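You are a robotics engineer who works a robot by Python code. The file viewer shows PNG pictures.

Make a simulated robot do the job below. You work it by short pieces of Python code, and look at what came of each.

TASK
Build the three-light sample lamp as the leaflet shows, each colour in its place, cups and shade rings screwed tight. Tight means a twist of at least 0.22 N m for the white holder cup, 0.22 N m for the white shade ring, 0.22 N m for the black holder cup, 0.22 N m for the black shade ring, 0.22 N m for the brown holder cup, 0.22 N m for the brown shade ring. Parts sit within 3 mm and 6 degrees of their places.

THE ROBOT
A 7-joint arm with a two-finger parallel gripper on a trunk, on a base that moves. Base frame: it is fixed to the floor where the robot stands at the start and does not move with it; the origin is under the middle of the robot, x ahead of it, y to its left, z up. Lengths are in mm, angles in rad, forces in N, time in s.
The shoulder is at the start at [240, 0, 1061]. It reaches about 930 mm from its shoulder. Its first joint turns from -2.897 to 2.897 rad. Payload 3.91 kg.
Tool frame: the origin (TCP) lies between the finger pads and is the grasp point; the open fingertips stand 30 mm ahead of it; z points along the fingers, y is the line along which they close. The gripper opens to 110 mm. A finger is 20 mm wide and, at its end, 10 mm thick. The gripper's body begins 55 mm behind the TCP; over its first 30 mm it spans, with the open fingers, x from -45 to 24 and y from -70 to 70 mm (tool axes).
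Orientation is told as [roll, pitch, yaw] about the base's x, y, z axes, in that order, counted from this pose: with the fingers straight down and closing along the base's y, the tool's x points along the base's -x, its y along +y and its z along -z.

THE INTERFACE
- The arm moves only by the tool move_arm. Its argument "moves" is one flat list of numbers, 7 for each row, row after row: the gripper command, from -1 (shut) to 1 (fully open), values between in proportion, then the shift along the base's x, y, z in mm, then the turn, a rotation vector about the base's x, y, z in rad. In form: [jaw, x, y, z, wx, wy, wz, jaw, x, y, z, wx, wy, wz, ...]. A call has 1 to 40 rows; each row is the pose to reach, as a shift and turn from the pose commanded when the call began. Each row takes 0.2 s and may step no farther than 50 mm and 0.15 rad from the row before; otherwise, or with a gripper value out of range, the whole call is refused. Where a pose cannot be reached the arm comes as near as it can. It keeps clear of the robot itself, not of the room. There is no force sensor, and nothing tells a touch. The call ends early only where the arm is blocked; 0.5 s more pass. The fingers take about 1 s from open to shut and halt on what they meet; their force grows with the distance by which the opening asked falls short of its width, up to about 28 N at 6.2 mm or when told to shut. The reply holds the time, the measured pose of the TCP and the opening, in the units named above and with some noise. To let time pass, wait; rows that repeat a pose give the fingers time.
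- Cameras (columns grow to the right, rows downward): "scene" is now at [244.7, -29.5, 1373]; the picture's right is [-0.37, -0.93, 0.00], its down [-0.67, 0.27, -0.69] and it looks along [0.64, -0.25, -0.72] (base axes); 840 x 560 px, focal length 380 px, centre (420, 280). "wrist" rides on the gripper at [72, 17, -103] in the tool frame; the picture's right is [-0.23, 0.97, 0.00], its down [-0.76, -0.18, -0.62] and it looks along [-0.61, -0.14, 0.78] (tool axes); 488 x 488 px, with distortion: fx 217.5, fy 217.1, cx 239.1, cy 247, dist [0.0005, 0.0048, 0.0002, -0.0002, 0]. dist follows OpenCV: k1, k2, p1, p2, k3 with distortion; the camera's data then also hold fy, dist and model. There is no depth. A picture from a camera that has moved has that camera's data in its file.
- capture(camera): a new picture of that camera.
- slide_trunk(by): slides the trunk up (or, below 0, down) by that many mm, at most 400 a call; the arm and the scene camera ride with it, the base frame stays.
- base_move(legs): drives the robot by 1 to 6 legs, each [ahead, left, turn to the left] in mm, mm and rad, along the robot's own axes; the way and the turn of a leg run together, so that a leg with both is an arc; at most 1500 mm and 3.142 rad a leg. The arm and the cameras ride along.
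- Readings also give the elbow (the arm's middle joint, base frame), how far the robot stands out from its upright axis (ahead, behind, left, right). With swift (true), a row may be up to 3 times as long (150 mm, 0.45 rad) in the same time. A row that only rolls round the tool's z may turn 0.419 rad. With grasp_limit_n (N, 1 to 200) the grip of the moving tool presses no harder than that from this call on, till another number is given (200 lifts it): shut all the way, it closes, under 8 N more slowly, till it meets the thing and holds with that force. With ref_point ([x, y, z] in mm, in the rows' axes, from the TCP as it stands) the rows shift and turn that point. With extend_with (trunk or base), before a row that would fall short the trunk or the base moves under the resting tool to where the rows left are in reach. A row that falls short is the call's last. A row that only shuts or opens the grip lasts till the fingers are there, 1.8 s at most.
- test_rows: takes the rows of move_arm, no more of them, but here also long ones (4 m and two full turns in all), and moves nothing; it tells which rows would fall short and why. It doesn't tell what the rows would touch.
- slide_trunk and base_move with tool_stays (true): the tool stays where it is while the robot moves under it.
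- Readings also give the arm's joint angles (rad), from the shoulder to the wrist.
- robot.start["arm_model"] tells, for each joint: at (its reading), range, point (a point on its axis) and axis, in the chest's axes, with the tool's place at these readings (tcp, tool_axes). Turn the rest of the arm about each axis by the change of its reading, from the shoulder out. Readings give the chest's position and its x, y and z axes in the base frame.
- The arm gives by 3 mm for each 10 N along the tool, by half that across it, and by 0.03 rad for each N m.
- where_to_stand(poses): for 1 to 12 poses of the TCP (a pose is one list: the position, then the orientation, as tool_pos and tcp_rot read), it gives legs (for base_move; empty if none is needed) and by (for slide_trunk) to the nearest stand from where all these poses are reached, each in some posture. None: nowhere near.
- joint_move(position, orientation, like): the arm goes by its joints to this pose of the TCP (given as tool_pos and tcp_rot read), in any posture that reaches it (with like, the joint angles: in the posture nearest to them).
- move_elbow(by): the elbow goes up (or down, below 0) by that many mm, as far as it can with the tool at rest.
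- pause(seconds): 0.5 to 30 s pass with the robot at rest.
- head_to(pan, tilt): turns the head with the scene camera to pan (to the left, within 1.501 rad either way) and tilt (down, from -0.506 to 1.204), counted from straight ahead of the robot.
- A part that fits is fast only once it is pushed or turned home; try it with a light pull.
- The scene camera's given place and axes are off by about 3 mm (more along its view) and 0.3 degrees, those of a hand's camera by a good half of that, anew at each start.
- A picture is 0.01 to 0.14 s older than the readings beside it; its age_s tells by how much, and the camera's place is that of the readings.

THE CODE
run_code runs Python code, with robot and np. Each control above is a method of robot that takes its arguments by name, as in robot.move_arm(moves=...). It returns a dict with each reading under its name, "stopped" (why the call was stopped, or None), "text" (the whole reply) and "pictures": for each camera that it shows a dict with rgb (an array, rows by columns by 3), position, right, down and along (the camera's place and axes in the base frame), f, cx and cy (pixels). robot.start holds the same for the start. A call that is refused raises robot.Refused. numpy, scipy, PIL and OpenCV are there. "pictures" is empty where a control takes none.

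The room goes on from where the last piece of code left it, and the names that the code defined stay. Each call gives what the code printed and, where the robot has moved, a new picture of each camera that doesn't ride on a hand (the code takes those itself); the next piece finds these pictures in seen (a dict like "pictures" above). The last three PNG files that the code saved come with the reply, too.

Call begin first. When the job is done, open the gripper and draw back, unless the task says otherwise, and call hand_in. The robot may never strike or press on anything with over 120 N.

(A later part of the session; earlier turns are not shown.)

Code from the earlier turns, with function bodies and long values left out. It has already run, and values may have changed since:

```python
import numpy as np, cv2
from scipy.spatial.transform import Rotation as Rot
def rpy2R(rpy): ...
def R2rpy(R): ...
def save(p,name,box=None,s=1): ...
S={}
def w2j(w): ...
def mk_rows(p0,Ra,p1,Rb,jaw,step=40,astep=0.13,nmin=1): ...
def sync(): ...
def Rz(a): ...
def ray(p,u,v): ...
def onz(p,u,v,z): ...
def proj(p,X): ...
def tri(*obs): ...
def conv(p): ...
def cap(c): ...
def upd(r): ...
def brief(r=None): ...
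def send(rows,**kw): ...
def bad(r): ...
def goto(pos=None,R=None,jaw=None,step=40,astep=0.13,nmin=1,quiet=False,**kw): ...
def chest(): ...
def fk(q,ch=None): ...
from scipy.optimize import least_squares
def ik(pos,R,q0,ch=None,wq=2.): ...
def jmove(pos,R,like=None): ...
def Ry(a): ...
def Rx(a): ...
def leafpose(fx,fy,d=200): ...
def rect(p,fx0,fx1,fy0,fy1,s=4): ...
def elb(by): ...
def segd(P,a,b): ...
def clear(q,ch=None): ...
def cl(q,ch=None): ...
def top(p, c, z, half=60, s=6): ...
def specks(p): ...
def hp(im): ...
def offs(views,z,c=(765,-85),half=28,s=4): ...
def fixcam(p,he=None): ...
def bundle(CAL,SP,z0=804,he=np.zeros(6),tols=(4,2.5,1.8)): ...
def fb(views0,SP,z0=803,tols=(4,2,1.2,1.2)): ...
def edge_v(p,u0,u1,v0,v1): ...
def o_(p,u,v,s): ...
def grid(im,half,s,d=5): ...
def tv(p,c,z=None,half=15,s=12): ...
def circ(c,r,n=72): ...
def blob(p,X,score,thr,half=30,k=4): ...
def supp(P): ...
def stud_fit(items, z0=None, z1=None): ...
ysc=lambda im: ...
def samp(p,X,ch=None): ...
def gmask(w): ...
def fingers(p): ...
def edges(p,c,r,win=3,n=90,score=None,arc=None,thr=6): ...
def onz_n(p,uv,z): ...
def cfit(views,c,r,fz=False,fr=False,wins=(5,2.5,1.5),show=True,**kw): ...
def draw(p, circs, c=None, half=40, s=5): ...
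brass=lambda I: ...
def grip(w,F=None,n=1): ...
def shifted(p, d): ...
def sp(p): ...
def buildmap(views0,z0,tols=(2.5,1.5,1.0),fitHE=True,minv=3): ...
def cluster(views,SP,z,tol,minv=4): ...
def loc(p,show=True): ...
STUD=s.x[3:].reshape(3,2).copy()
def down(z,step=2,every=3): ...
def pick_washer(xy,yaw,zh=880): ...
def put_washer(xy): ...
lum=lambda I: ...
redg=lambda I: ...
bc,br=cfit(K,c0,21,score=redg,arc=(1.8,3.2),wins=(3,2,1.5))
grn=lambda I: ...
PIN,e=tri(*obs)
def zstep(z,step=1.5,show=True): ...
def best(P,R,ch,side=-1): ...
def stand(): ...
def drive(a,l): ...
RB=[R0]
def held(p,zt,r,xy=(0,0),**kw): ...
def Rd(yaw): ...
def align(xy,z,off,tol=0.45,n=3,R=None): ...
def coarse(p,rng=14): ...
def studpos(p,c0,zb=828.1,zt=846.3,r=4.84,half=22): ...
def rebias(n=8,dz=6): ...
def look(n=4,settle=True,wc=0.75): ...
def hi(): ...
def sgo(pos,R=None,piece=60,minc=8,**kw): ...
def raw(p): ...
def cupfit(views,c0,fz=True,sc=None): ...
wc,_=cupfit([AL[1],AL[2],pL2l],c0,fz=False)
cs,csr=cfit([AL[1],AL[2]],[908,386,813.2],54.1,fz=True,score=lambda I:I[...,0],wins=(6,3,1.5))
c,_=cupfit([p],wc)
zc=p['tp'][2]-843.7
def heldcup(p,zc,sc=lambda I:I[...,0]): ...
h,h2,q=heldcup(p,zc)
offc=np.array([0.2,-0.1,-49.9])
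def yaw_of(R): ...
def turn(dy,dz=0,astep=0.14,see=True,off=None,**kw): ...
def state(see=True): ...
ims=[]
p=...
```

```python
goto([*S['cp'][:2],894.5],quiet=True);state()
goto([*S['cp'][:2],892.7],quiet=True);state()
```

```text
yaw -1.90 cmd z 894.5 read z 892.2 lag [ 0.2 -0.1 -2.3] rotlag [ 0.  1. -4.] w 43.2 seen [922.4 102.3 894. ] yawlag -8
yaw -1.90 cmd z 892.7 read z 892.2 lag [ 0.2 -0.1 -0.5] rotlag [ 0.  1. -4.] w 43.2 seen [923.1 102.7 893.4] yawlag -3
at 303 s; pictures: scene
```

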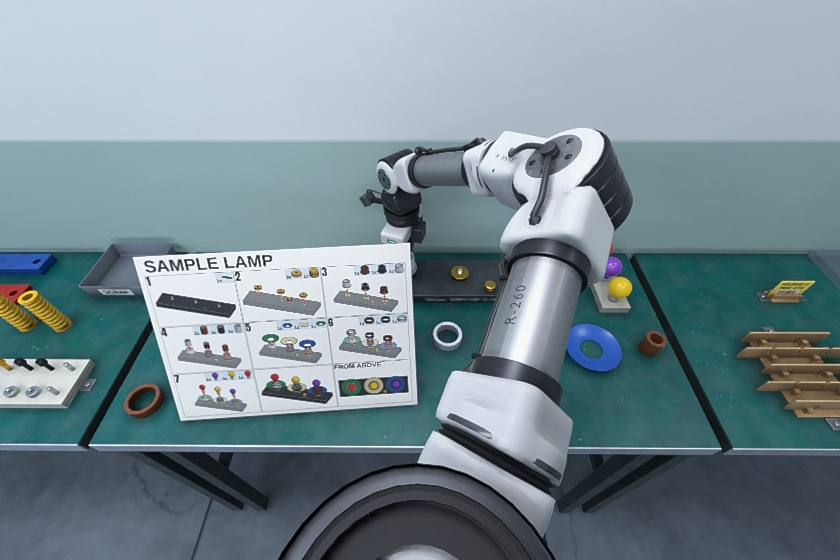

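```python
def roll_back(y1):
    dy=y1-yaw_of(S['cR']);n=int(np.ceil(abs(dy)/0.14))
    r=send([[S['jaw'],0,0,0,0,0,dy*i/n] for i in range(1,n+1)]);S['cR']=Rz(dy)@S['cR'];assert not bad(r),r['text']
def qgrip(w,F=None):
    kw={} if F is None else dict(grasp_limit_n=F)
    S['jaw']=-1. if w is None else w2j(w);r=send([[S['jaw'],0,0,0,0,0,0]]*2,**kw);assert not bad(r);return r
def rimz(p,xy,z,r=21.6,sc=lambda I:I[...,0],arc=(1.9,3.2),wins=(3,1.5)):
    for win in wins:
        e=edges(p,np.array([*xy,z]),r,win,score=sc,arc=arc,thr=3)
        s=least_squares(lambda x:np.linalg.norm(onz_n(p,e,x[0])[:,:2]-xy,axis=1)-r,[z],loss='cauchy',f_scale=.4);z=s.x[0]
    return z
def stroke(xy,zrim,F=12,pitch=1.5,wopen=58,y0=2.3,y1=-1.9,zoff=5.9,push=0.4,sc=lambda I:I[...,0],r=21.6):
    qgrip(wopen);roll_back(0.4);hi()
    p=loc(look(3),False);zr=rimz(p,xy,zrim,r=r,sc=sc);print('rim z %.2f'%zr,'clear',min(cl(S['q']).values()))
    roll_back(y0);goto([*xy,zr+zoff],Rd(y0),quiet=True);qgrip(None,F);state(False)
    dz=-(y0-y1)/(2*np.pi)*pitch
    turn((y1-y0)/2,dz/2-push,see=False);turn((y1-y0)/2,dz/2,see=False)
    return zr+dz,p
zr=887.2
for i in range(2): zr,p=stroke(STUD[0],zr)
save(p['rgb'][100:320,100:380],'a.png',s=3)
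```

```text
rim z 887.38 clear 52
yaw 2.30 cmd z 893.3 read z 892.5 lag [ 0.6 -0.9 -0.8] rotlag [-0. -4.  2.] w 43.4
yaw 0.20 cmd z 892.4 read z 892.2 lag [-0.   1.6 -0.2] rotlag [-4.  4. -1.] w 43.4
yaw -1.90 cmd z 891.9 read z 892.5 lag [1.  1.6 0.6] rotlag [ 5. -3. -3.] w 43.4
rim z 886.45 clear 52
yaw 2.30 cmd z 892.4 read z 892.2 lag [ 0.5  1.2 -0.2] rotlag [-3. -1. -4.] w 43.5
yaw 0.20 cmd z 891.4 read z 891.7 lag [0.2 1.2 0.3] rotlag [-1.  4. -2.] w 43.5
yaw -1.90 cmd z 890.9 read z 891.2 lag [0.4 1.5 0.3] rotlag [ 5. -5.  0.] w 43.5
at 341 s; pictures: scene, a.png
```

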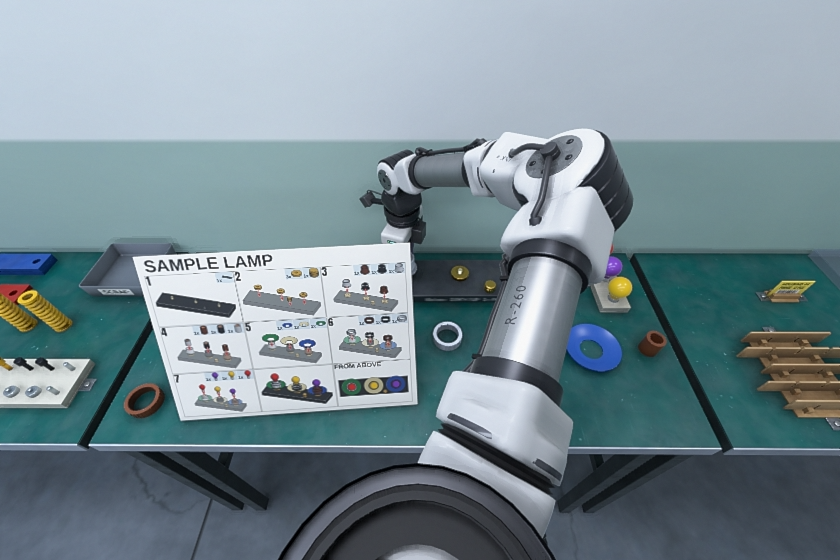

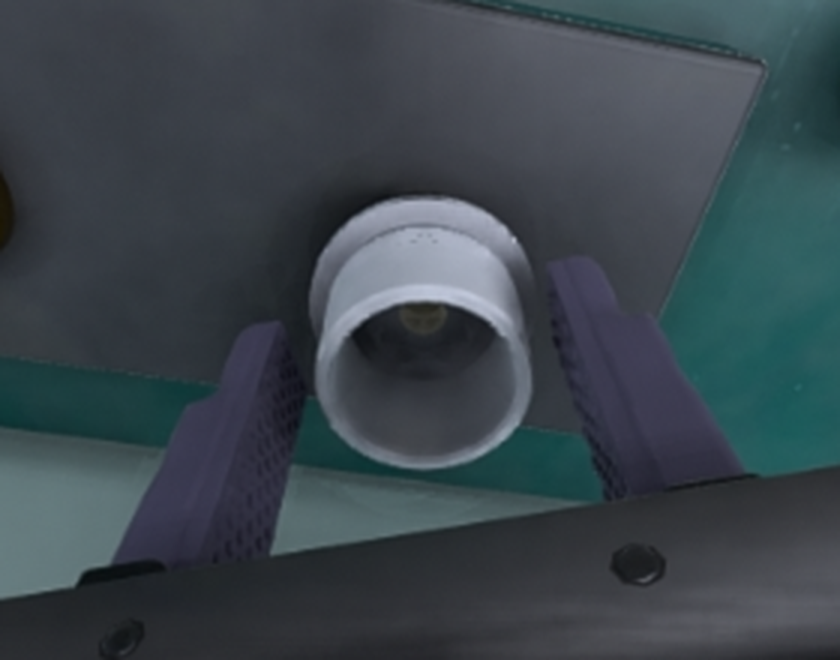

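```python
cW=STUD[0]+[0.1,0.4]
for i in range(4):
    zr,p=stroke(cW,zr)
    if zr<881.8:break
print(zr)
```

```text
rim z 885.31 clear 53
yaw 2.30 cmd z 891.2 read z 891.7 lag [ 2.1 -0.8  0.5] rotlag [-1. -1. -2.] w 43.4
yaw 0.20 cmd z 890.3 read z 889.5 lag [-1.6 -0.  -0.8] rotlag [-2.  7.  1.] w 43.4
yaw -1.90 cmd z 889.8 read z 889.3 lag [ 0.4 -0.1 -0.5] rotlag [ 6. -0.  2.] w 43.4
rim z 884.26 clear 53
yaw 2.30 cmd z 890.2 read z 890.6 lag [-0.4 -0.9  0.4] rotlag [-1.  0.  1.] w 43.5
yaw 0.20 cmd z 889.3 read z 888.5 lag [ 0.5  0.5 -0.8] rotlag [2. 4. 1.] w 43.5
yaw -1.90 cmd z 888.8 read z 889.3 lag [0.4 0.4 0.5] rotlag [ 5. -5. -5.] w 43.5
rim z 883.21 clear 53
yaw 2.30 cmd z 889.1 read z 889.1 lag [ 0.9  0.7 -0. ] rotlag [ 1. -2. -1.] w 43.2
yaw 0.20 cmd z 888.2 read z 888.6 lag [0.3 0.9 0.4] rotlag [-2.  1. -0.] w 43.2
yaw -1.90 cmd z 887.7 read z 887.6 lag [ 0.8 -0.1 -0.1] rotlag [ 4.  1. -2.] w 43.2
rim z 882.15 clear 54
yaw 2.30 cmd z 888.1 read z 889.0 lag [-0.1  0.1  0.9] rotlag [-4. -1. -2.] w 43.3
yaw 0.20 cmd z 887.2 read z 886.0 lag [-0.8  0.5 -1.2] rotlag [-0.  5.  4.] w 43.7
yaw -1.90 cmd z 886.6 read z 886.6 lag [-0.5 -1.1 -0. ] rotlag [ 1. -0.  9.] w 43.3
881.1489838447587
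at 415 s; pictures: scene
```

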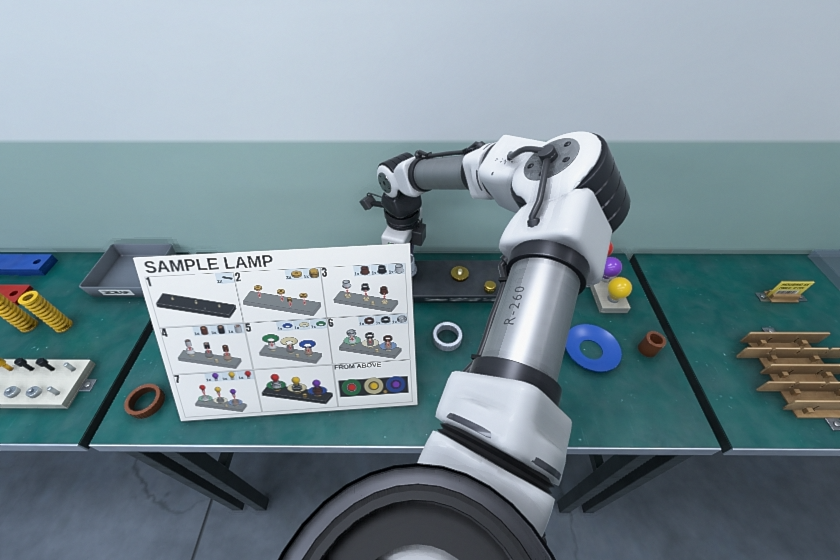

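```python
qgrip(58);state(False);roll_back(0.4);hi()
p=loc(look(3));zr=rimz(p,STUD[0],881);print(zr)
roll_back(1.2);goto([*cW,zr+5.9],Rd(1.2),quiet=True);state();qgrip(None,12);state()
ims=[]
for i in range(5):
    p=turn(-0.4,-0.05);ims.append(p['rgb'][150:280,180:300])
save(np.hstack(ims),'a.png',s=3)
```

```text
yaw -1.90 cmd z 886.6 read z 886.6 lag [-0.5 -1.2 -0. ] rotlag [1. 1. 1.] w 58.1
loc n 24 d [ 0.1  -0.13  0.    1.93  0.65 -0.87] mad 0.1
881.7058508384467
yaw 1.20 cmd z 887.6 read z 887.2 lag [ 0.3 -0.5 -0.4] rotlag [-5. -2. -4.] w 58.1 seen [922.7 103.  886.8] yawlag -1
yaw 1.20 cmd z 887.6 read z 887.2 lag [-0.3 -0.2 -0.4] rotlag [-4. -0. -4.] w 43.5 seen [921.9 102.6 887.3] yawlag -5
yaw 0.80 cmd z 887.6 read z 888.2 lag [ 0.3 -1.1  0.6] rotlag [-2. -1.  5.] w 42.6 seen [921.9 102.6 887.4] yawlag 6
yaw 0.40 cmd z 887.5 read z 888.3 lag [ 0.2 -1.   0.8] rotlag [ 0. -1. -4.] w 42.4 seen [921.8 102.5 887.5] yawlag -4
yaw 0.00 cmd z 887.5 read z 888.0 lag [-0.3 -0.3  0.5] rotlag [1. 1. 1.] w 43.2 seen [922.5 102.5 887.3] yawlag 1
yaw -0.40 cmd z 887.4 read z 888.1 lag [-1.4 -0.1  0.7] rotlag [2. 5. 2.] w 42.9 seen [922.  102.9 887.5] yawlag 3
yaw -0.80 cmd z 887.4 read z 887.6 lag [0.5 0.3 0.2] rotlag [0. 4. 2.] w 42.5 seen [922.9 102.5 886.9] yawlag 4
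at 436 s; pictures: scene, a.png
```

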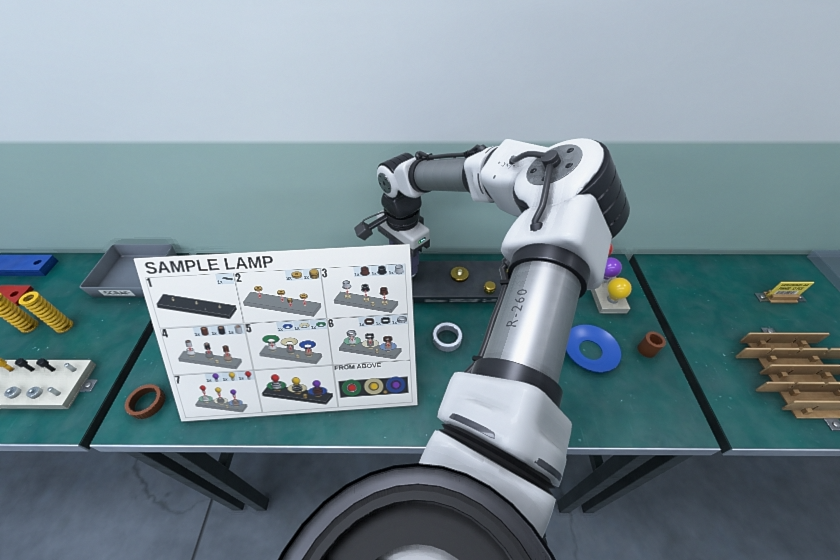

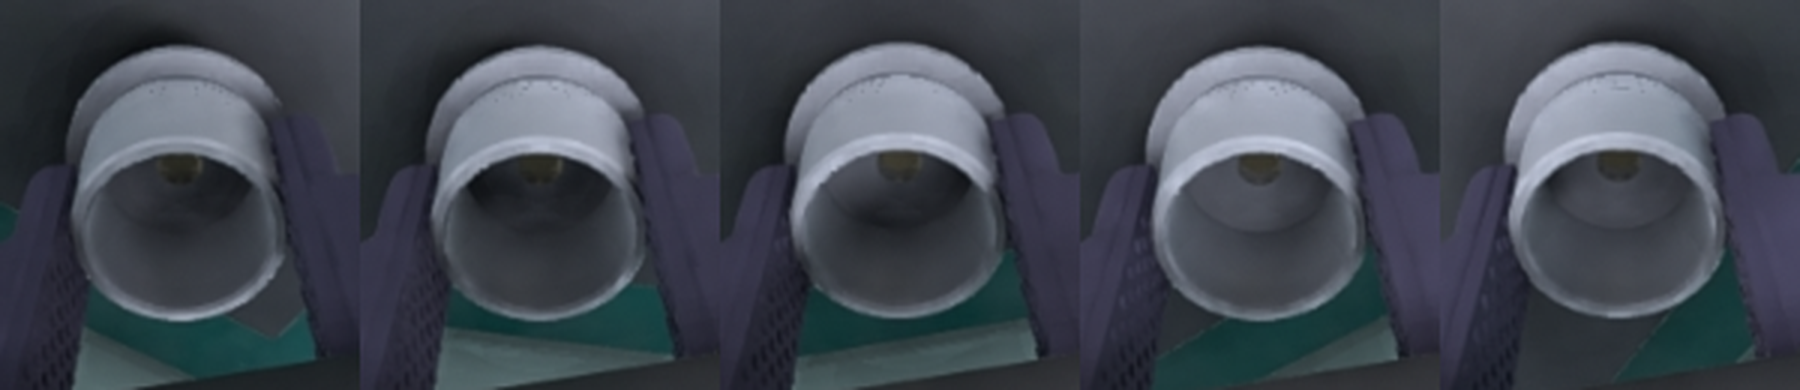

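```python
def fine(n,d=0.06,dz=0):
    out=[]
    for i in range(n):
        r=send([[S['jaw'],0,0,dz,0,0,-d]]);S['cR']=Rz(-d)@S['cR'];S['cp']=S['cp']+[0,0,dz]
        e=Rot.from_matrix(S['R']@S['cR'].T).as_rotvec()[2];out.append((e*1e3,S['w'],S['q'][6]))
        if bad(r): print(r['text']);break
    out=np.array(out);print('lag',out[:,0].round(0));print('w  ',out[:,1]);return out
qgrip(58);roll_back(0.9);o0=fine(6)
qgrip(None,20);state(False);o=fine(16)
qgrip(58);state(False)
p=loc(look(3));print(rimz(p,STUD[0],881))
```

```text
lag [ 4. -0. -1.  1. -1. -2.]
w   [58.1 58.1 58.1 58.1 58.1 58.1]
yaw 0.54 cmd z 887.4 read z 887.5 lag [1.5 1.4 0.1] rotlag [ 3.  2. -2.] w 43.1
lag [ 9. 12.  3. 16. 17. 12. 16. 17. 15.  6.  7. 13.  7. -1.  8. 14.]
w   [43.2 42.8 42.2 42.2 42.2 42.3 42.8 42.6 43.2 43.2 43.3 43.3 43.  42.7 42.8 42.5]
yaw -0.42 cmd z 887.4 read z 886.6 lag [-0.4  0.  -0.8] rotlag [ 0.  1. -3.] w 58.3
loc n 12 d [ 0.18  0.04  0.13  0.79  0.44 -1.55] mad 0.1
880.9358608467522
at 456 s; pictures: scene
```

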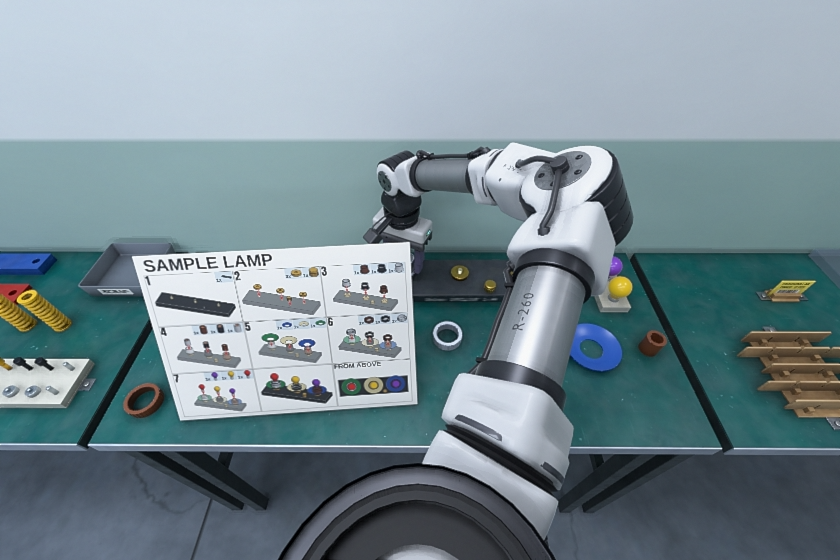

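```python
sgo([*cW,945],Rd(0.3));sgo([905,20,935],Rd(0.2))
p=loc(look());cfit([p],[*STUD[1],836.3],20.15,fz=True,score=brass);cfit([p],[*STUD[2],836.3],20.15,fz=True,score=brass);print(STUD)
save(p['rgb'][:320],'a.png',s=2)
sgo([850,20,1120],Rd(0.3),piece=100)
drive(140,260);hi();print(cl(S['q']))
```

```text
t 460.5 pos [922.7 102.  945. ] rpy [-0.002 -0.003  0.299] w 58.3 stop None q [ 0.48  2.03 -2.23  1.43  2.2  -1.07  0.33] elb [ 644.  -63. 1304.]
  clear {'upper': 249, 'fore': 105, 'wrist': 84, 'cam': 28, 'body': 109} worst 28
t 463.3 pos [905.4  19.7 935. ] rpy [-0.002  0.003  0.199] w 58.3 stop None q [ 0.59  2.09 -2.34  1.5   2.28 -0.97  0.28] elb [ 618.  -96. 1327.]
  clear {'upper': 285, 'fore': 110, 'wrist': 80, 'cam': 43, 'body': 97} worst 26
loc n 18 d [-0.19 -0.56 -0.41  0.83 -0.39 -0.35] mad 0.17
c [923.03 -22.32 836.3 ] r 20.2 n [75] mad 0.1
c [ 924.39 -148.16  836.3 ] r 20.17 n [90] mad 0.18
[[ 922.25   102.2  ]
 [ 923.129  -22.65 ]
 [ 924.1   -147.541]]
t 466.0 pos [ 849.1   19.8 1119.1] rpy [-0.004 -0.003  0.296] w 58.3 stop None q [ 0.96  2.03 -1.59  1.65  2.03 -1.52  0.38] elb [ 548. -181. 1330.]
  clear {'upper': 345, 'fore': 230, 'wrist': 115, 'cam': 141, 'body': 102} worst 61
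stand (array([141.036, 265.163]), -0.003500000000000003) None
t 468.8 pos [ 902.2  222.3 1119.6] rpy [-0.004  0.     0.289] w 58.3 stop None q [ 0.96  2.03 -1.59  1.65  2.03 -1.52  0.38] elb [ 600.   18. 1328.]
{'upper': 280, 'fore': 232, 'wrist': 136, 'cam': 133, 'body': 140}
at 470 s; pictures: scene, a.png
```

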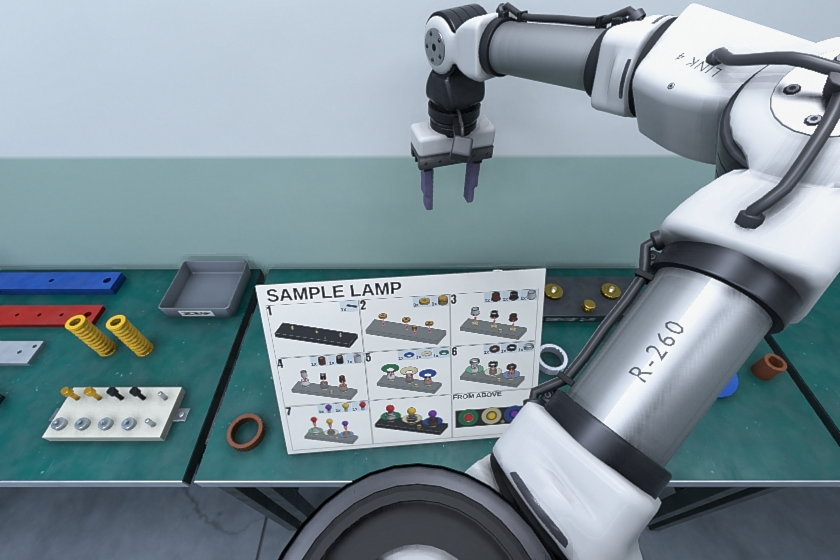

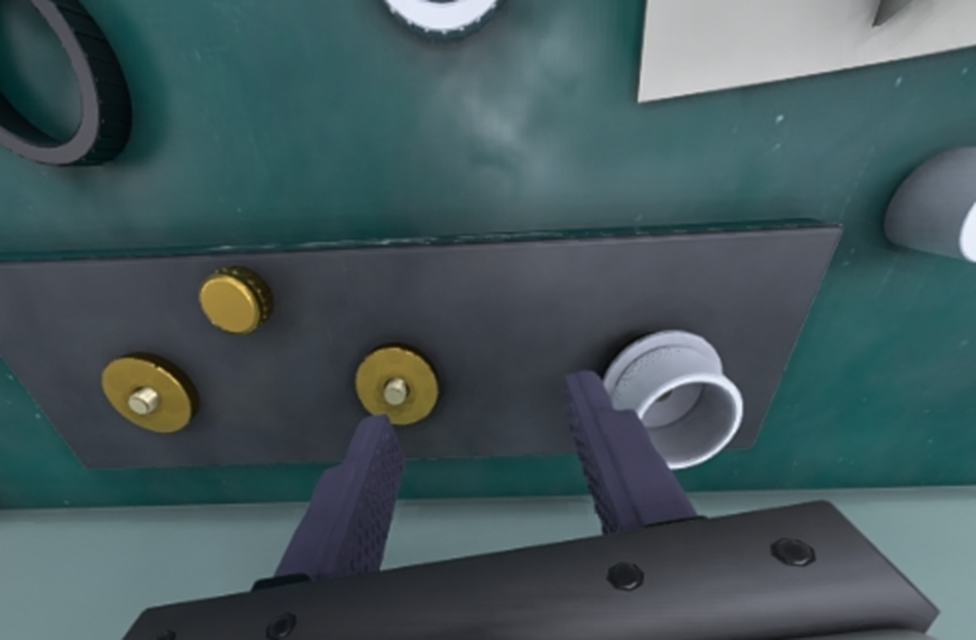

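```python
sgo([905,510,1120],Rd(1.3),piece=100)
sgo([905,520,905],Rd(1.3),piece=45)
rebias(6)
p=look();save(p['rgb'][:320],'a.png',s=2.5);B=[p]
```

```text
t 474.8 pos [ 903.8  506.4 1118.6] rpy [0.003 0.    1.306] w 58.3 stop None q [ 0.29  1.92 -1.57  1.4   1.92 -1.63 -0.18] elb [ 720.  202. 1293.]
  clear {'upper': 167, 'fore': 164, 'wrist': 152, 'cam': 160, 'body': 126} worst 126
t 484.4 pos [904.8 518.9 904.3] rpy [0.002 0.001 1.302] w 58.3 stop None q [ 0.06  2.01 -2.32  1.47  2.2  -0.96 -0.27] elb [ 722.  269. 1299.]
  clear {'upper': 169, 'fore': 101, 'wrist': 95, 'cam': 88, 'body': 100} worst 71
bias [-0.7  -2.5  -0.83] sd [0.87 0.22 0.77] [0.    0.002 0.002]
at 491 s; pictures: scene, a.png
```

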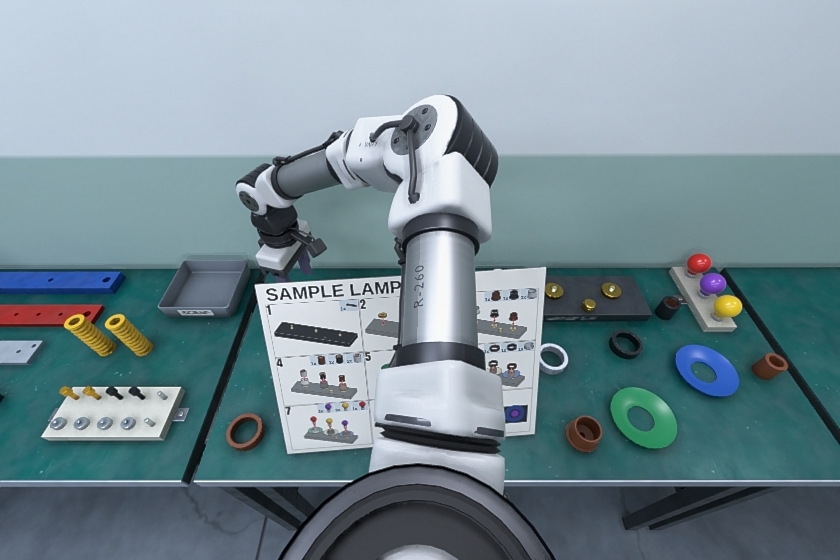

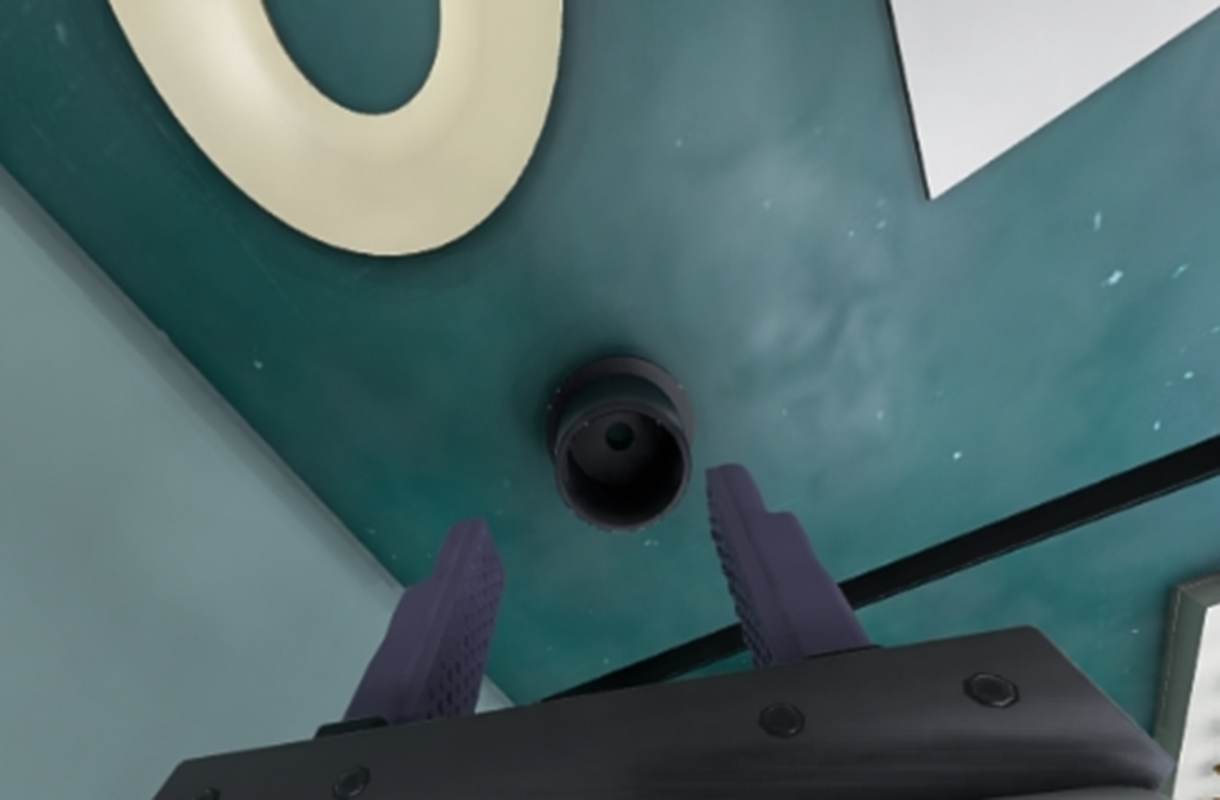

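```python
blk=lambda I:-I[...,1]
c0=onz(p,623/2.5,468/2.5,843.7)
c,r=cfit([p],c0,21.6,fz=True,fr=True,score=blk,arc=(1.3,3.2),wins=(3,2),thr=4)
c2,r2=cfit([p],[*c[:2],810],26.9,fz=True,fr=True,score=blk,arc=(0,1.4),wins=(3,2),thr=4)
cs2,_=cfit([p],cs,54.2,fz=True,fr=True,score=lambda I:I[...,0],wins=(5,2))
bk=(c[:2]+c2[:2])/2
sgo([*bk,885],jaw=w2j(62),step=15)
p=look();c,r=cfit([p],[*bk,843.7],21.6,fz=True,fr=True,score=blk,arc=(1.3,3.2),wins=(3,2),thr=4);c2,r2=cfit([p],[*c[:2],810],26.9,fz=True,fr=True,score=blk,arc=(0,1.4),wins=(3,2),thr=4)
assert np.linalg.norm(c[:2]-bk)<1.5
bk=(c[:2]+c2[:2])/2
sgo([*bk,849.5],step=15);grip(None,12,2)
p=look();zc=p['tp'][2]-843.7;print(zc)
def heldcupb(p,zc,sc=blk):
    h,r,q=held(p,zc,21.6,score=sc,arc=(1.9,3.2),fr=True,wins=(2,1.5),thr=3)
    h2,r2,q=held(p,zc+33.7,26.9,score=sc,arc=(0,1.2),fr=True,wins=(2,1.5),thr=3);return h,h2,q
h,h2,q=heldcupb(p,zc)
save(draw(q,[(h,21.6),(h2,26.9)],half=70,s=5),'a.png')
```

```text
c [897.16 516.96 843.7 ] r 21.6 n [51] mad 0.49
c [896.58 519.   810.  ] r 26.9 n [40] mad 0.14
c [906.46 390.08 813.2 ] r 54.2 n [42] mad 0.05
t 493.5 pos [896.8 518.3 885.5] rpy [ 0.002 -0.001  1.303] w 62.3 stop None q [-0.05  2.07 -2.52  1.49  2.38 -0.83 -0.35] elb [ 713.  303. 1313.]
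  clear {'upper': 184, 'fore': 89, 'wrist': 89, 'cam': 93, 'body': 105} worst 89
c [897.3  517.72 843.7 ] r 21.6 n [53] mad 0.48
c [896.62 519.58 810.  ] r 26.9 n [40] mad 0.11
t 495.1 pos [896.7 519.6 849.9] rpy [ 0.002 -0.001  1.303] w 62.3 stop None q [-0.03  1.98 -2.48  1.47  2.27 -0.82 -0.29] elb [ 726.  294. 1283.]
  clear {'upper': 155, 'fore': 71, 'wrist': 87, 'cam': 108, 'body': 121} worst 71
t 496.9 pos [896.7 519.5 850. ] rpy [ 0.001 -0.001  1.303] w 43.3 stop None q [-0.03  1.98 -2.48  1.47  2.27 -0.82 -0.29] elb [ 726.  295. 1281.]
5.9249999999999545
c [-0.07 -0.41 -5.92] r 21.6 n [29] mad 0.44
c [  0.51   0.04 -39.62] r 26.9 n [31] mad 0.27
at 497 s; pictures: scene, a.png
```

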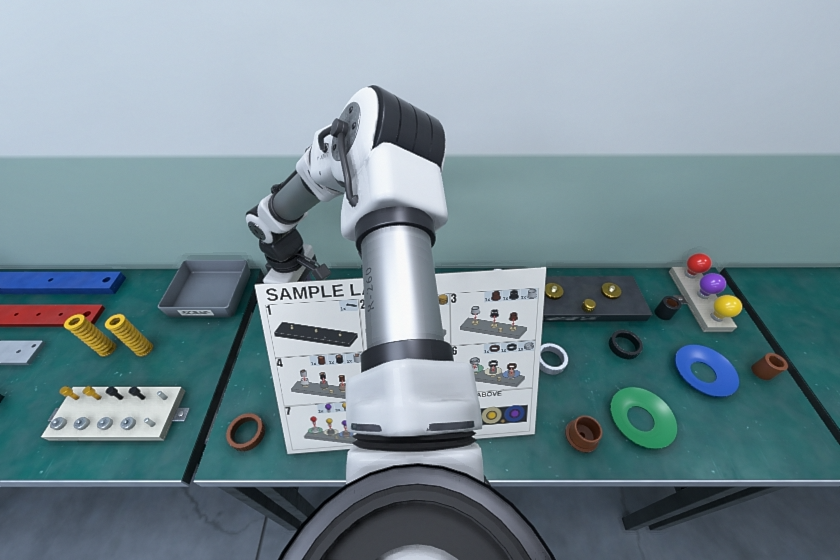

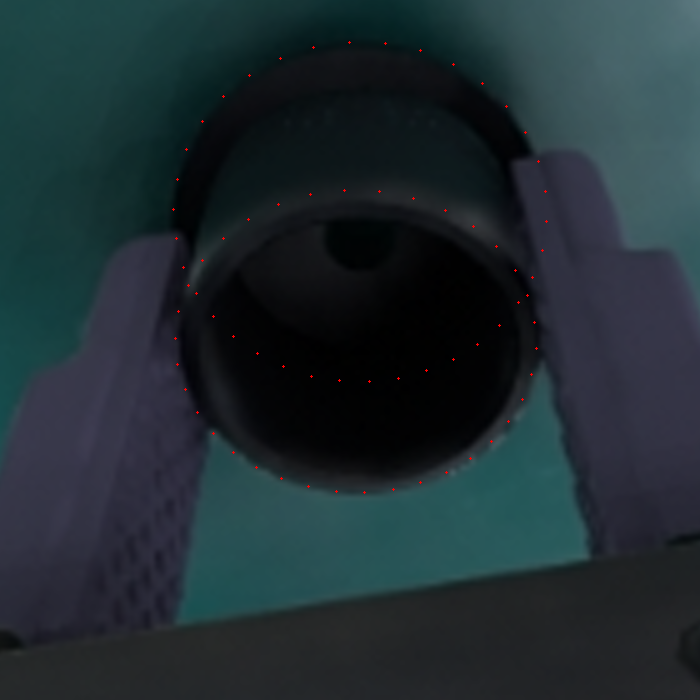

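```python
sgo([905,519,965],step=25)
sgo([920,150,965],Rd(1.3),piece=80)
sgo([*STUD[1],965],Rd(1.0),piece=70)
sgo([*STUD[1],905],Rd(0.5))
p=look();print(coarse(p));loc(p);h,h2,q=heldcupb(p,zc);save(p['rgb'][:320],'a.png',s=2.5)
```

```text
t 500.6 pos [905.5 520.5 964.2] rpy [ 0.001 -0.001  1.303] w 43.3 stop None q [ 0.05  2.13 -2.33  1.48  2.33 -1.02 -0.34] elb [ 703.  270. 1339.]
  clear {'upper': 206, 'fore': 137, 'wrist': 97, 'cam': 77, 'body': 77} worst 77
t 508.3 pos [920.5 151.1 967.6] rpy [0.001 0.001 1.304] w 43.3 stop None q [ 0.92  2.01 -2.02  1.62  2.03 -1.14 -0.81] elb [ 612.   19. 1307.]
  clear {'upper': 237, 'fore': 115, 'wrist': 84, 'cam': 65, 'body': 59} worst 59
t 513.3 pos [922.8 -22.3 964.3] rpy [-0.001  0.002  0.994] w 43.3 stop None q [ 1.    2.02 -2.23  1.34  2.23 -1.12 -0.97] elb [ 589.   -3. 1307.]
  clear {'upper': 251, 'fore': 142, 'wrist': 117, 'cam': 146, 'body': 85} worst 60
t 515.5 pos [923.9 -21.1 905.4] rpy [ 0.    -0.002  0.497] w 43.3 stop None q [ 0.89  2.01 -2.45  1.32  2.37 -0.96 -0.54] elb [ 615.   17. 1296.]
  clear {'upper': 225, 'fore': 108, 'wrist': 117, 'cam': 115, 'body': 122} worst 108
(array([-0.761,  0.953]), np.int64(9))
loc n 9 d [-0.55  0.7  -0.01  1.18  0.87  0.68] mad 0.1
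c [ 0.12 -0.16 -5.92] r 21.6 n [29] mad 0.13
c [  0.55   0.29 -39.62] r 26.9 n [30] mad 0.28
at 516 s; pictures: scene, a.png
```

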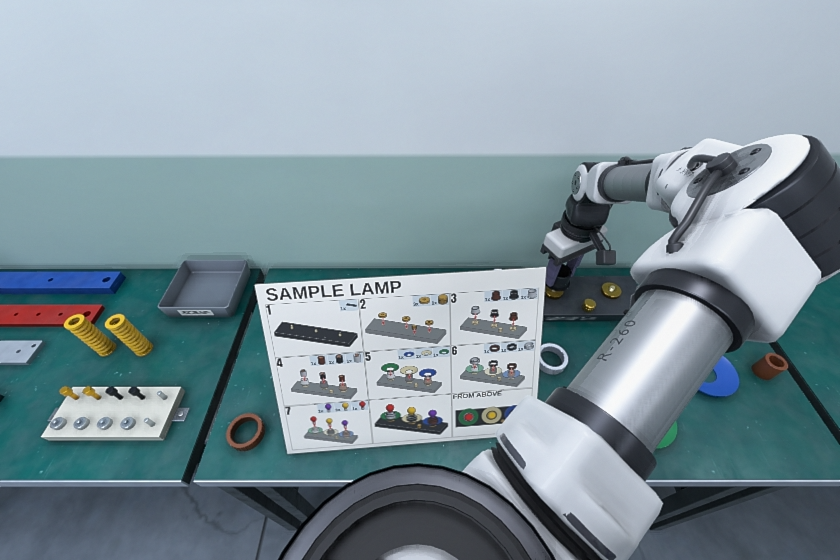

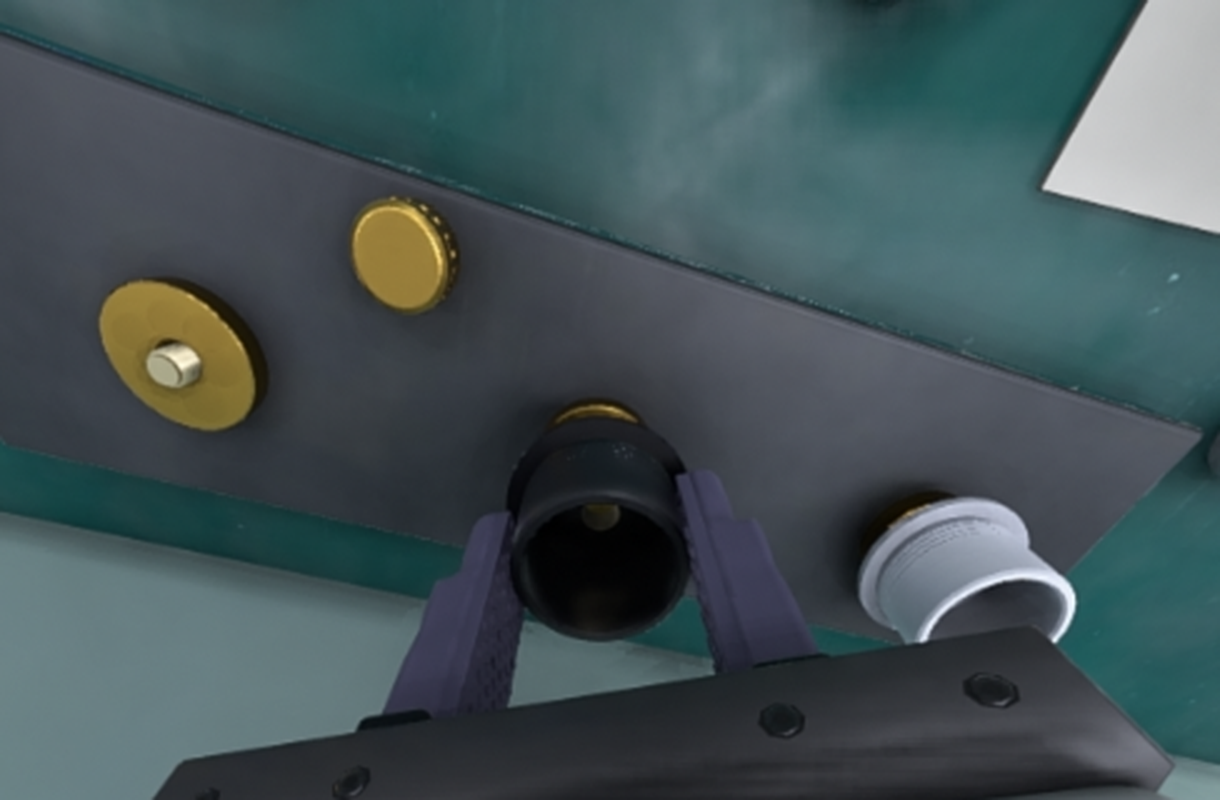

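```python
p=align(STUD[1],899,[0.45,0.05,-49.9])
cfit([p],[*STUD[2],836.3],20.15,fz=True,score=brass);cfit([p],[*PIN[:2],846],11.2,fz=True,score=brass,wins=(2,1.5))
ims=[]
for z in(896,894,892):
    p=zstep(z);ims.append(p['rgb'][150:280,180:300])
save(np.hstack(ims),'a.png',s=3)
```

```text
loc n 8 d [-0.31  1.06  0.1   0.99 -0.35  0.36] mad 0.1
err [ 0.17 -1.35] tip z 849.0 tilt [ 0.002 -0.002]
err [0.1  0.54] tip z 849.8 tilt [ 0.001 -0.002]
err [-0.19  0.14] tip z 849.6 tilt [ 0.002 -0.002]
c [ 924.34 -148.35  836.3 ] r 20.1 n [90] mad 0.11
c [879.74 -85.33 846.  ] r 11.38 n [90] mad 0.1
cmd 896 read lag [0.1 0.1 0.5] seen lag [-0.2  0.3  0.2] rpy [ 0.    -0.002  0.5  ] w 43.3 
cmd 894 read lag [0.4 1.4 0.9] seen lag [-0.3  0.8  0.2] rpy [0.    0.    0.499] w 43.2 
cmd 892 read lag [0.4 1.4 2.8] seen lag [-0.4  0.8  2.4] rpy [0.    0.    0.499] w 43.5
at 523 s; pictures: scene, a.png
```

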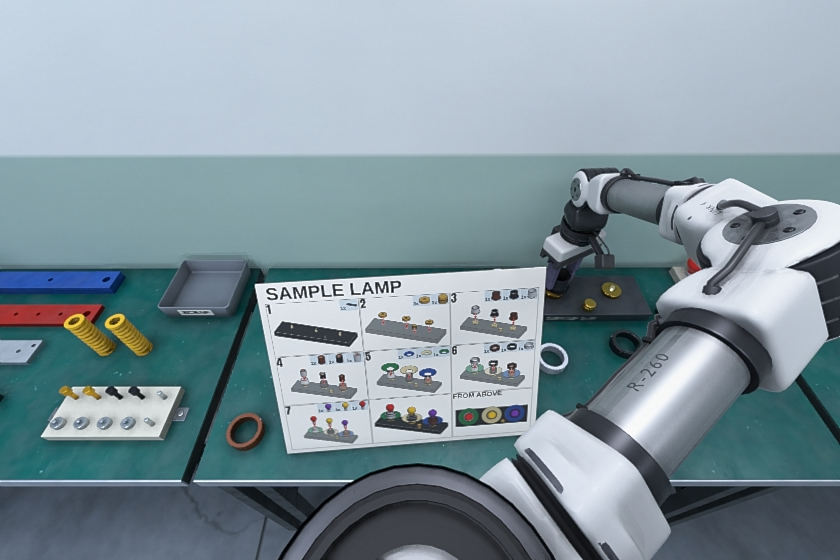

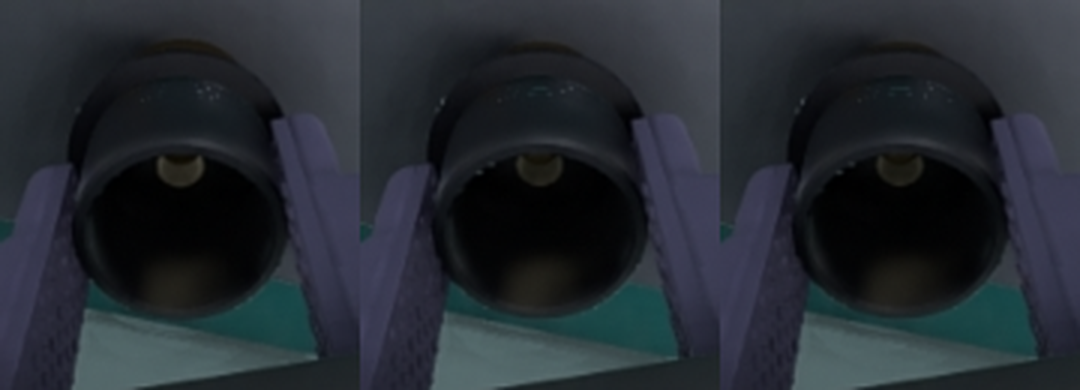

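```python
turn(-1.2,-0.2,off=[0.45,0.05],see=False);turn(-1.2,-0.3,off=[0.45,0.05],see=False)
z1=S['pos'][2]
goto([*S['cp'][:2],895.8],quiet=True);state(False);z2=S['pos'][2]
goto([*S['cp'][:2],893.6],quiet=True);state(False)
assert z2-z1<0.6
cB=STUD[1]+[0.3,-0.3]
zr=887.5
for i in range(3): zr,p=stroke(cB,zr,sc=blk)
save(p['rgb'][100:320,100:380],'a.png',s=3)
```

```text
yaw -0.70 cmd z 891.8 read z 893.7 lag [-0.6  1.6  1.9] rotlag [-1. -1.  3.] w 43.5
yaw -1.90 cmd z 891.5 read z 894.6 lag [-0.1  1.5  3.1] rotlag [ 1. -1. -2.] w 43.5
yaw -1.90 cmd z 895.8 read z 894.6 lag [-0.   1.6 -1.2] rotlag [ 1. -1. -2.] w 43.5
yaw -1.90 cmd z 893.6 read z 894.6 lag [-0.   1.6  1. ] rotlag [ 1. -1. -2.] w 43.5
rim z 886.63 clear 104
yaw 2.30 cmd z 892.5 read z 892.8 lag [0.7 1.3 0.3] rotlag [ 0.  3. -3.] w 43.3
yaw 0.20 cmd z 891.6 read z 892.5 lag [1.6 0.4 0.9] rotlag [-2. -0. -3.] w 43.3
yaw -1.90 cmd z 891.1 read z 891.6 lag [ 0.5 -0.7  0.5] rotlag [-3.  2. -6.] w 43.3
rim z 885.60 clear 104
yaw 2.30 cmd z 891.5 read z 891.8 lag [-0.8  1.1  0.3] rotlag [-1.  0. -1.] w 43.5
yaw 0.20 cmd z 890.6 read z 891.3 lag [-0.9  1.1  0.7] rotlag [ 0.  0. -2.] w 43.5
yaw -1.90 cmd z 890.1 read z 890.2 lag [0.  0.8 0.1] rotlag [-0.  2. -1.] w 43.5
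rim z 884.60 clear 103
yaw 2.30 cmd z 890.5 read z 891.2 lag [0.8 0.2 0.7] rotlag [ 2. -2. -0.] w 43.2
yaw 0.20 cmd z 889.6 read z 890.7 lag [0.7 0.3 1.1] rotlag [-4.  0. -3.] w 43.2
yaw -1.90 cmd z 889.1 read z 889.7 lag [0.1 0.8 0.6] rotlag [ 2.  5. -4.] w 43.2
at 584 s; pictures: scene, a.png
```

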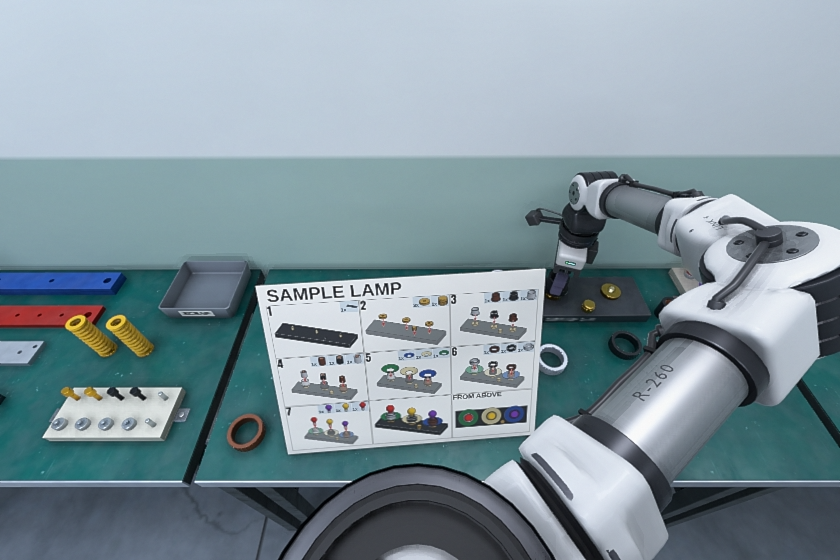

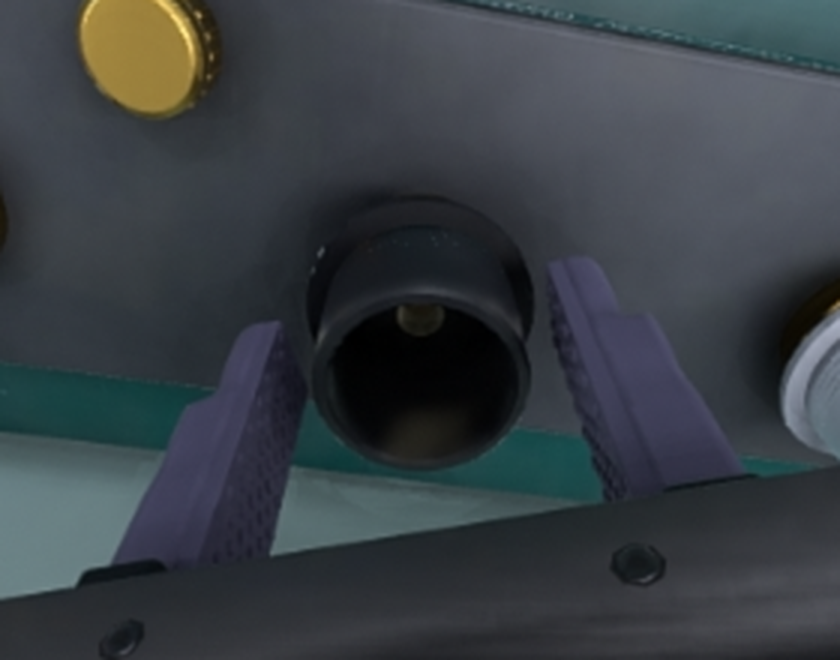

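```python
for i in range(3): zr,p=stroke(cB,zr,sc=blk)
def tighten(xy,zr,F=20,sc=lambda I:I[...,0],n=14,r=21.6,wopen=58,zoff=5.9):
    qgrip(wopen);roll_back(0.4);p=loc(look(3),False);zr=rimz(p,xy,zr,r=r,sc=sc);print('rim',round(zr,2))
    roll_back(0.9);goto([*xy,zr+zoff],Rd(0.9),quiet=True);o0=fine(5)
    qgrip(None,F);o=fine(n);qgrip(wopen);state(False)
    roll_back(0.4);p=loc(look(3),False);zr=rimz(p,xy,zr,r=r,sc=sc);print('rim',round(zr,2),'lag over free',round(np.sort(o[:,0])[-4:].mean()-o0[:,0].mean(),1));return zr,p
zr,p=tighten(cB,zr,sc=blk)
```

```text
rim z 883.41 clear 101
yaw 2.30 cmd z 889.3 read z 890.2 lag [-0.9  0.2  0.9] rotlag [-2.  2. -0.] w 43.3
yaw 0.20 cmd z 888.4 read z 888.6 lag [-0.  -0.2  0.2] rotlag [-1.  1. -5.] w 43.3
yaw -1.90 cmd z 887.9 read z 888.1 lag [-0.1 -0.2  0.2] rotlag [ 2. -2. -2.] w 43.3
rim z 882.66 clear 102
yaw 2.30 cmd z 888.6 read z 890.2 lag [-0.3  1.3  1.6] rotlag [-2.  1. -2.] w 43.4
yaw 0.20 cmd z 887.7 read z 889.7 lag [0.1 1.2 2. ] rotlag [ 2. -2. -0.] w 43.4
yaw -1.90 cmd z 887.2 read z 887.8 lag [-0.1 -0.2  0.6] rotlag [-1.  1.  1.] w 43.4
rim z 881.58 clear 101
yaw 2.30 cmd z 887.5 read z 888.1 lag [-0.9  0.6  0.6] rotlag [ 0.  1. -1.] w 43.3
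yaw 0.20 cmd z 886.6 read z 887.6 lag [-0.6  0.6  1. ] rotlag [-1. -1.  6.] w 43.3
yaw -1.90 cmd z 886.1 read z 887.0 lag [0.1 1.5 0.9] rotlag [ 2. -1.  6.] w 43.6
rim 881.06
lag [ 2. -1.  2. -0. -5.]
w   [58.2 58.2 58.2 58.2 58.2]
lag [ 4.  2. 13. 13. 16. 16. 18. 13. 12. 13. 12. 14.  8.  8.]
w   [42.9 42.  42.  42.  42.  42.2 42.8 42.7 43.1 43.1 43.1 43.1 42.9 42.8]
yaw -0.24 cmd z 887.0 read z 887.3 lag [1.5 0.1 0.3] rotlag [ 1. -1. -1.] w 57.3
rim 881.09 lag over free 16.7
at 662 s; pictures: scene
```

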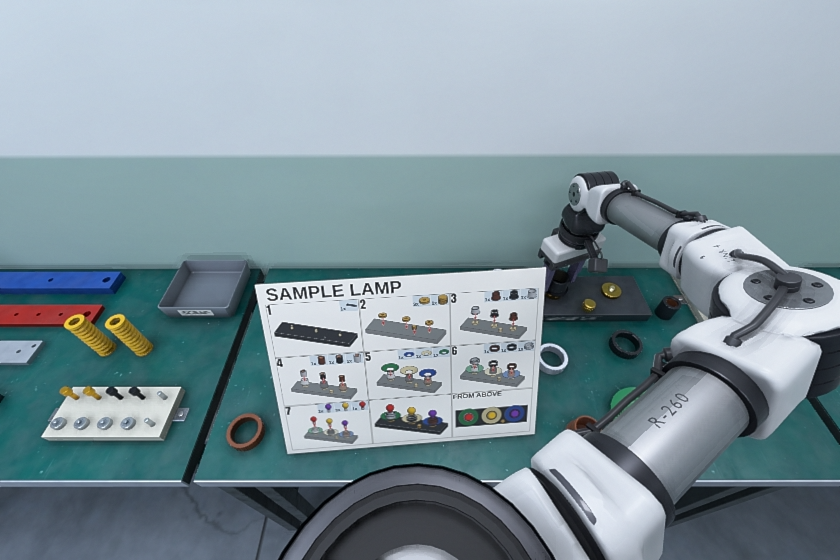

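```python
sgo([*cB,960],Rd(0.6));sgo([850,-20,1000],Rd(0.8),piece=80)
drive(90,40)
goto([720,-120,960],Rd(1.4));goto([*bc[:2],900],Rd(1.57),jaw=w2j(62));rebias(6);print(cl(S['q']))
p=look();print(coarse(p));p=loc(p)
c,_=cupfit([p],[*bc[:2],843.7],sc=redg);print(bc);save(p['rgb'][:320],'a.png',s=2)
```

```text
t 664.2 pos [923.6 -22.7 961. ] rpy [-0.001 -0.001  0.593] w 57.3 stop None q [ 0.98  2.04 -2.27  1.34  2.26 -1.1  -0.59] elb [ 592.    3. 1309.]
  clear {'upper': 250, 'fore': 142, 'wrist': 119, 'cam': 116, 'body': 97} worst 97
t 668.0 pos [849.6 -18.3 999.9] rpy [-0.008 -0.004  0.8  ] w 57.3 stop None q [ 1.36  1.75 -1.64  1.63  1.74 -1.48 -0.55] elb [ 490.  -77. 1229.]
  clear {'upper': 290, 'fore': 138, 'wrist': 66, 'cam': 117, 'body': 28} worst 28
stand (array([93.059, 40.352]), 0.005500000000000005) None
t 671.3 pos [ 801.8 -239.9  998.8] rpy [-0.004 -0.002  0.806] w 57.3 stop None q [ 1.36  1.75 -1.65  1.63  1.74 -1.48 -0.55] elb [ 444. -301. 1228.]
t 673.3 pos [ 718.6 -120.9  960.7] rpy [0.002 0.004 1.394] w 57.3 stop None q [ 1.44  1.71 -1.66  2.11  1.65 -1.42 -0.74] elb [ 414. -309. 1219.]
t 674.5 pos [622.1 -10.3 901.2] rpy [-0.006 -0.001  1.567] w 62.4 stop None q [ 1.39  1.66 -1.82  2.49  1.43 -1.35 -0.46] elb [ 436. -306. 1188.]
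bias [-0.42  0.25  0.83] sd [0.68 0.42 0.63] [ 0.     0.001 -0.002]
{'upper': 370, 'fore': 135, 'wrist': 73, 'cam': 174, 'body': 49}
(array([-0.149,  0.27 ]), np.int64(19))
loc n 19 d [-0.25  0.38  0.06  0.21 -0.83 -1.17] mad 0.08
c [623.27  -9.45 843.7 ] r 21.6 n [47] mad 0.1
c [623.19  -9.49 843.7 ] r 19.08 n [90] mad 0.11
[623.281  -9.622 843.448]
at 682 s; pictures: scene, a.png
```

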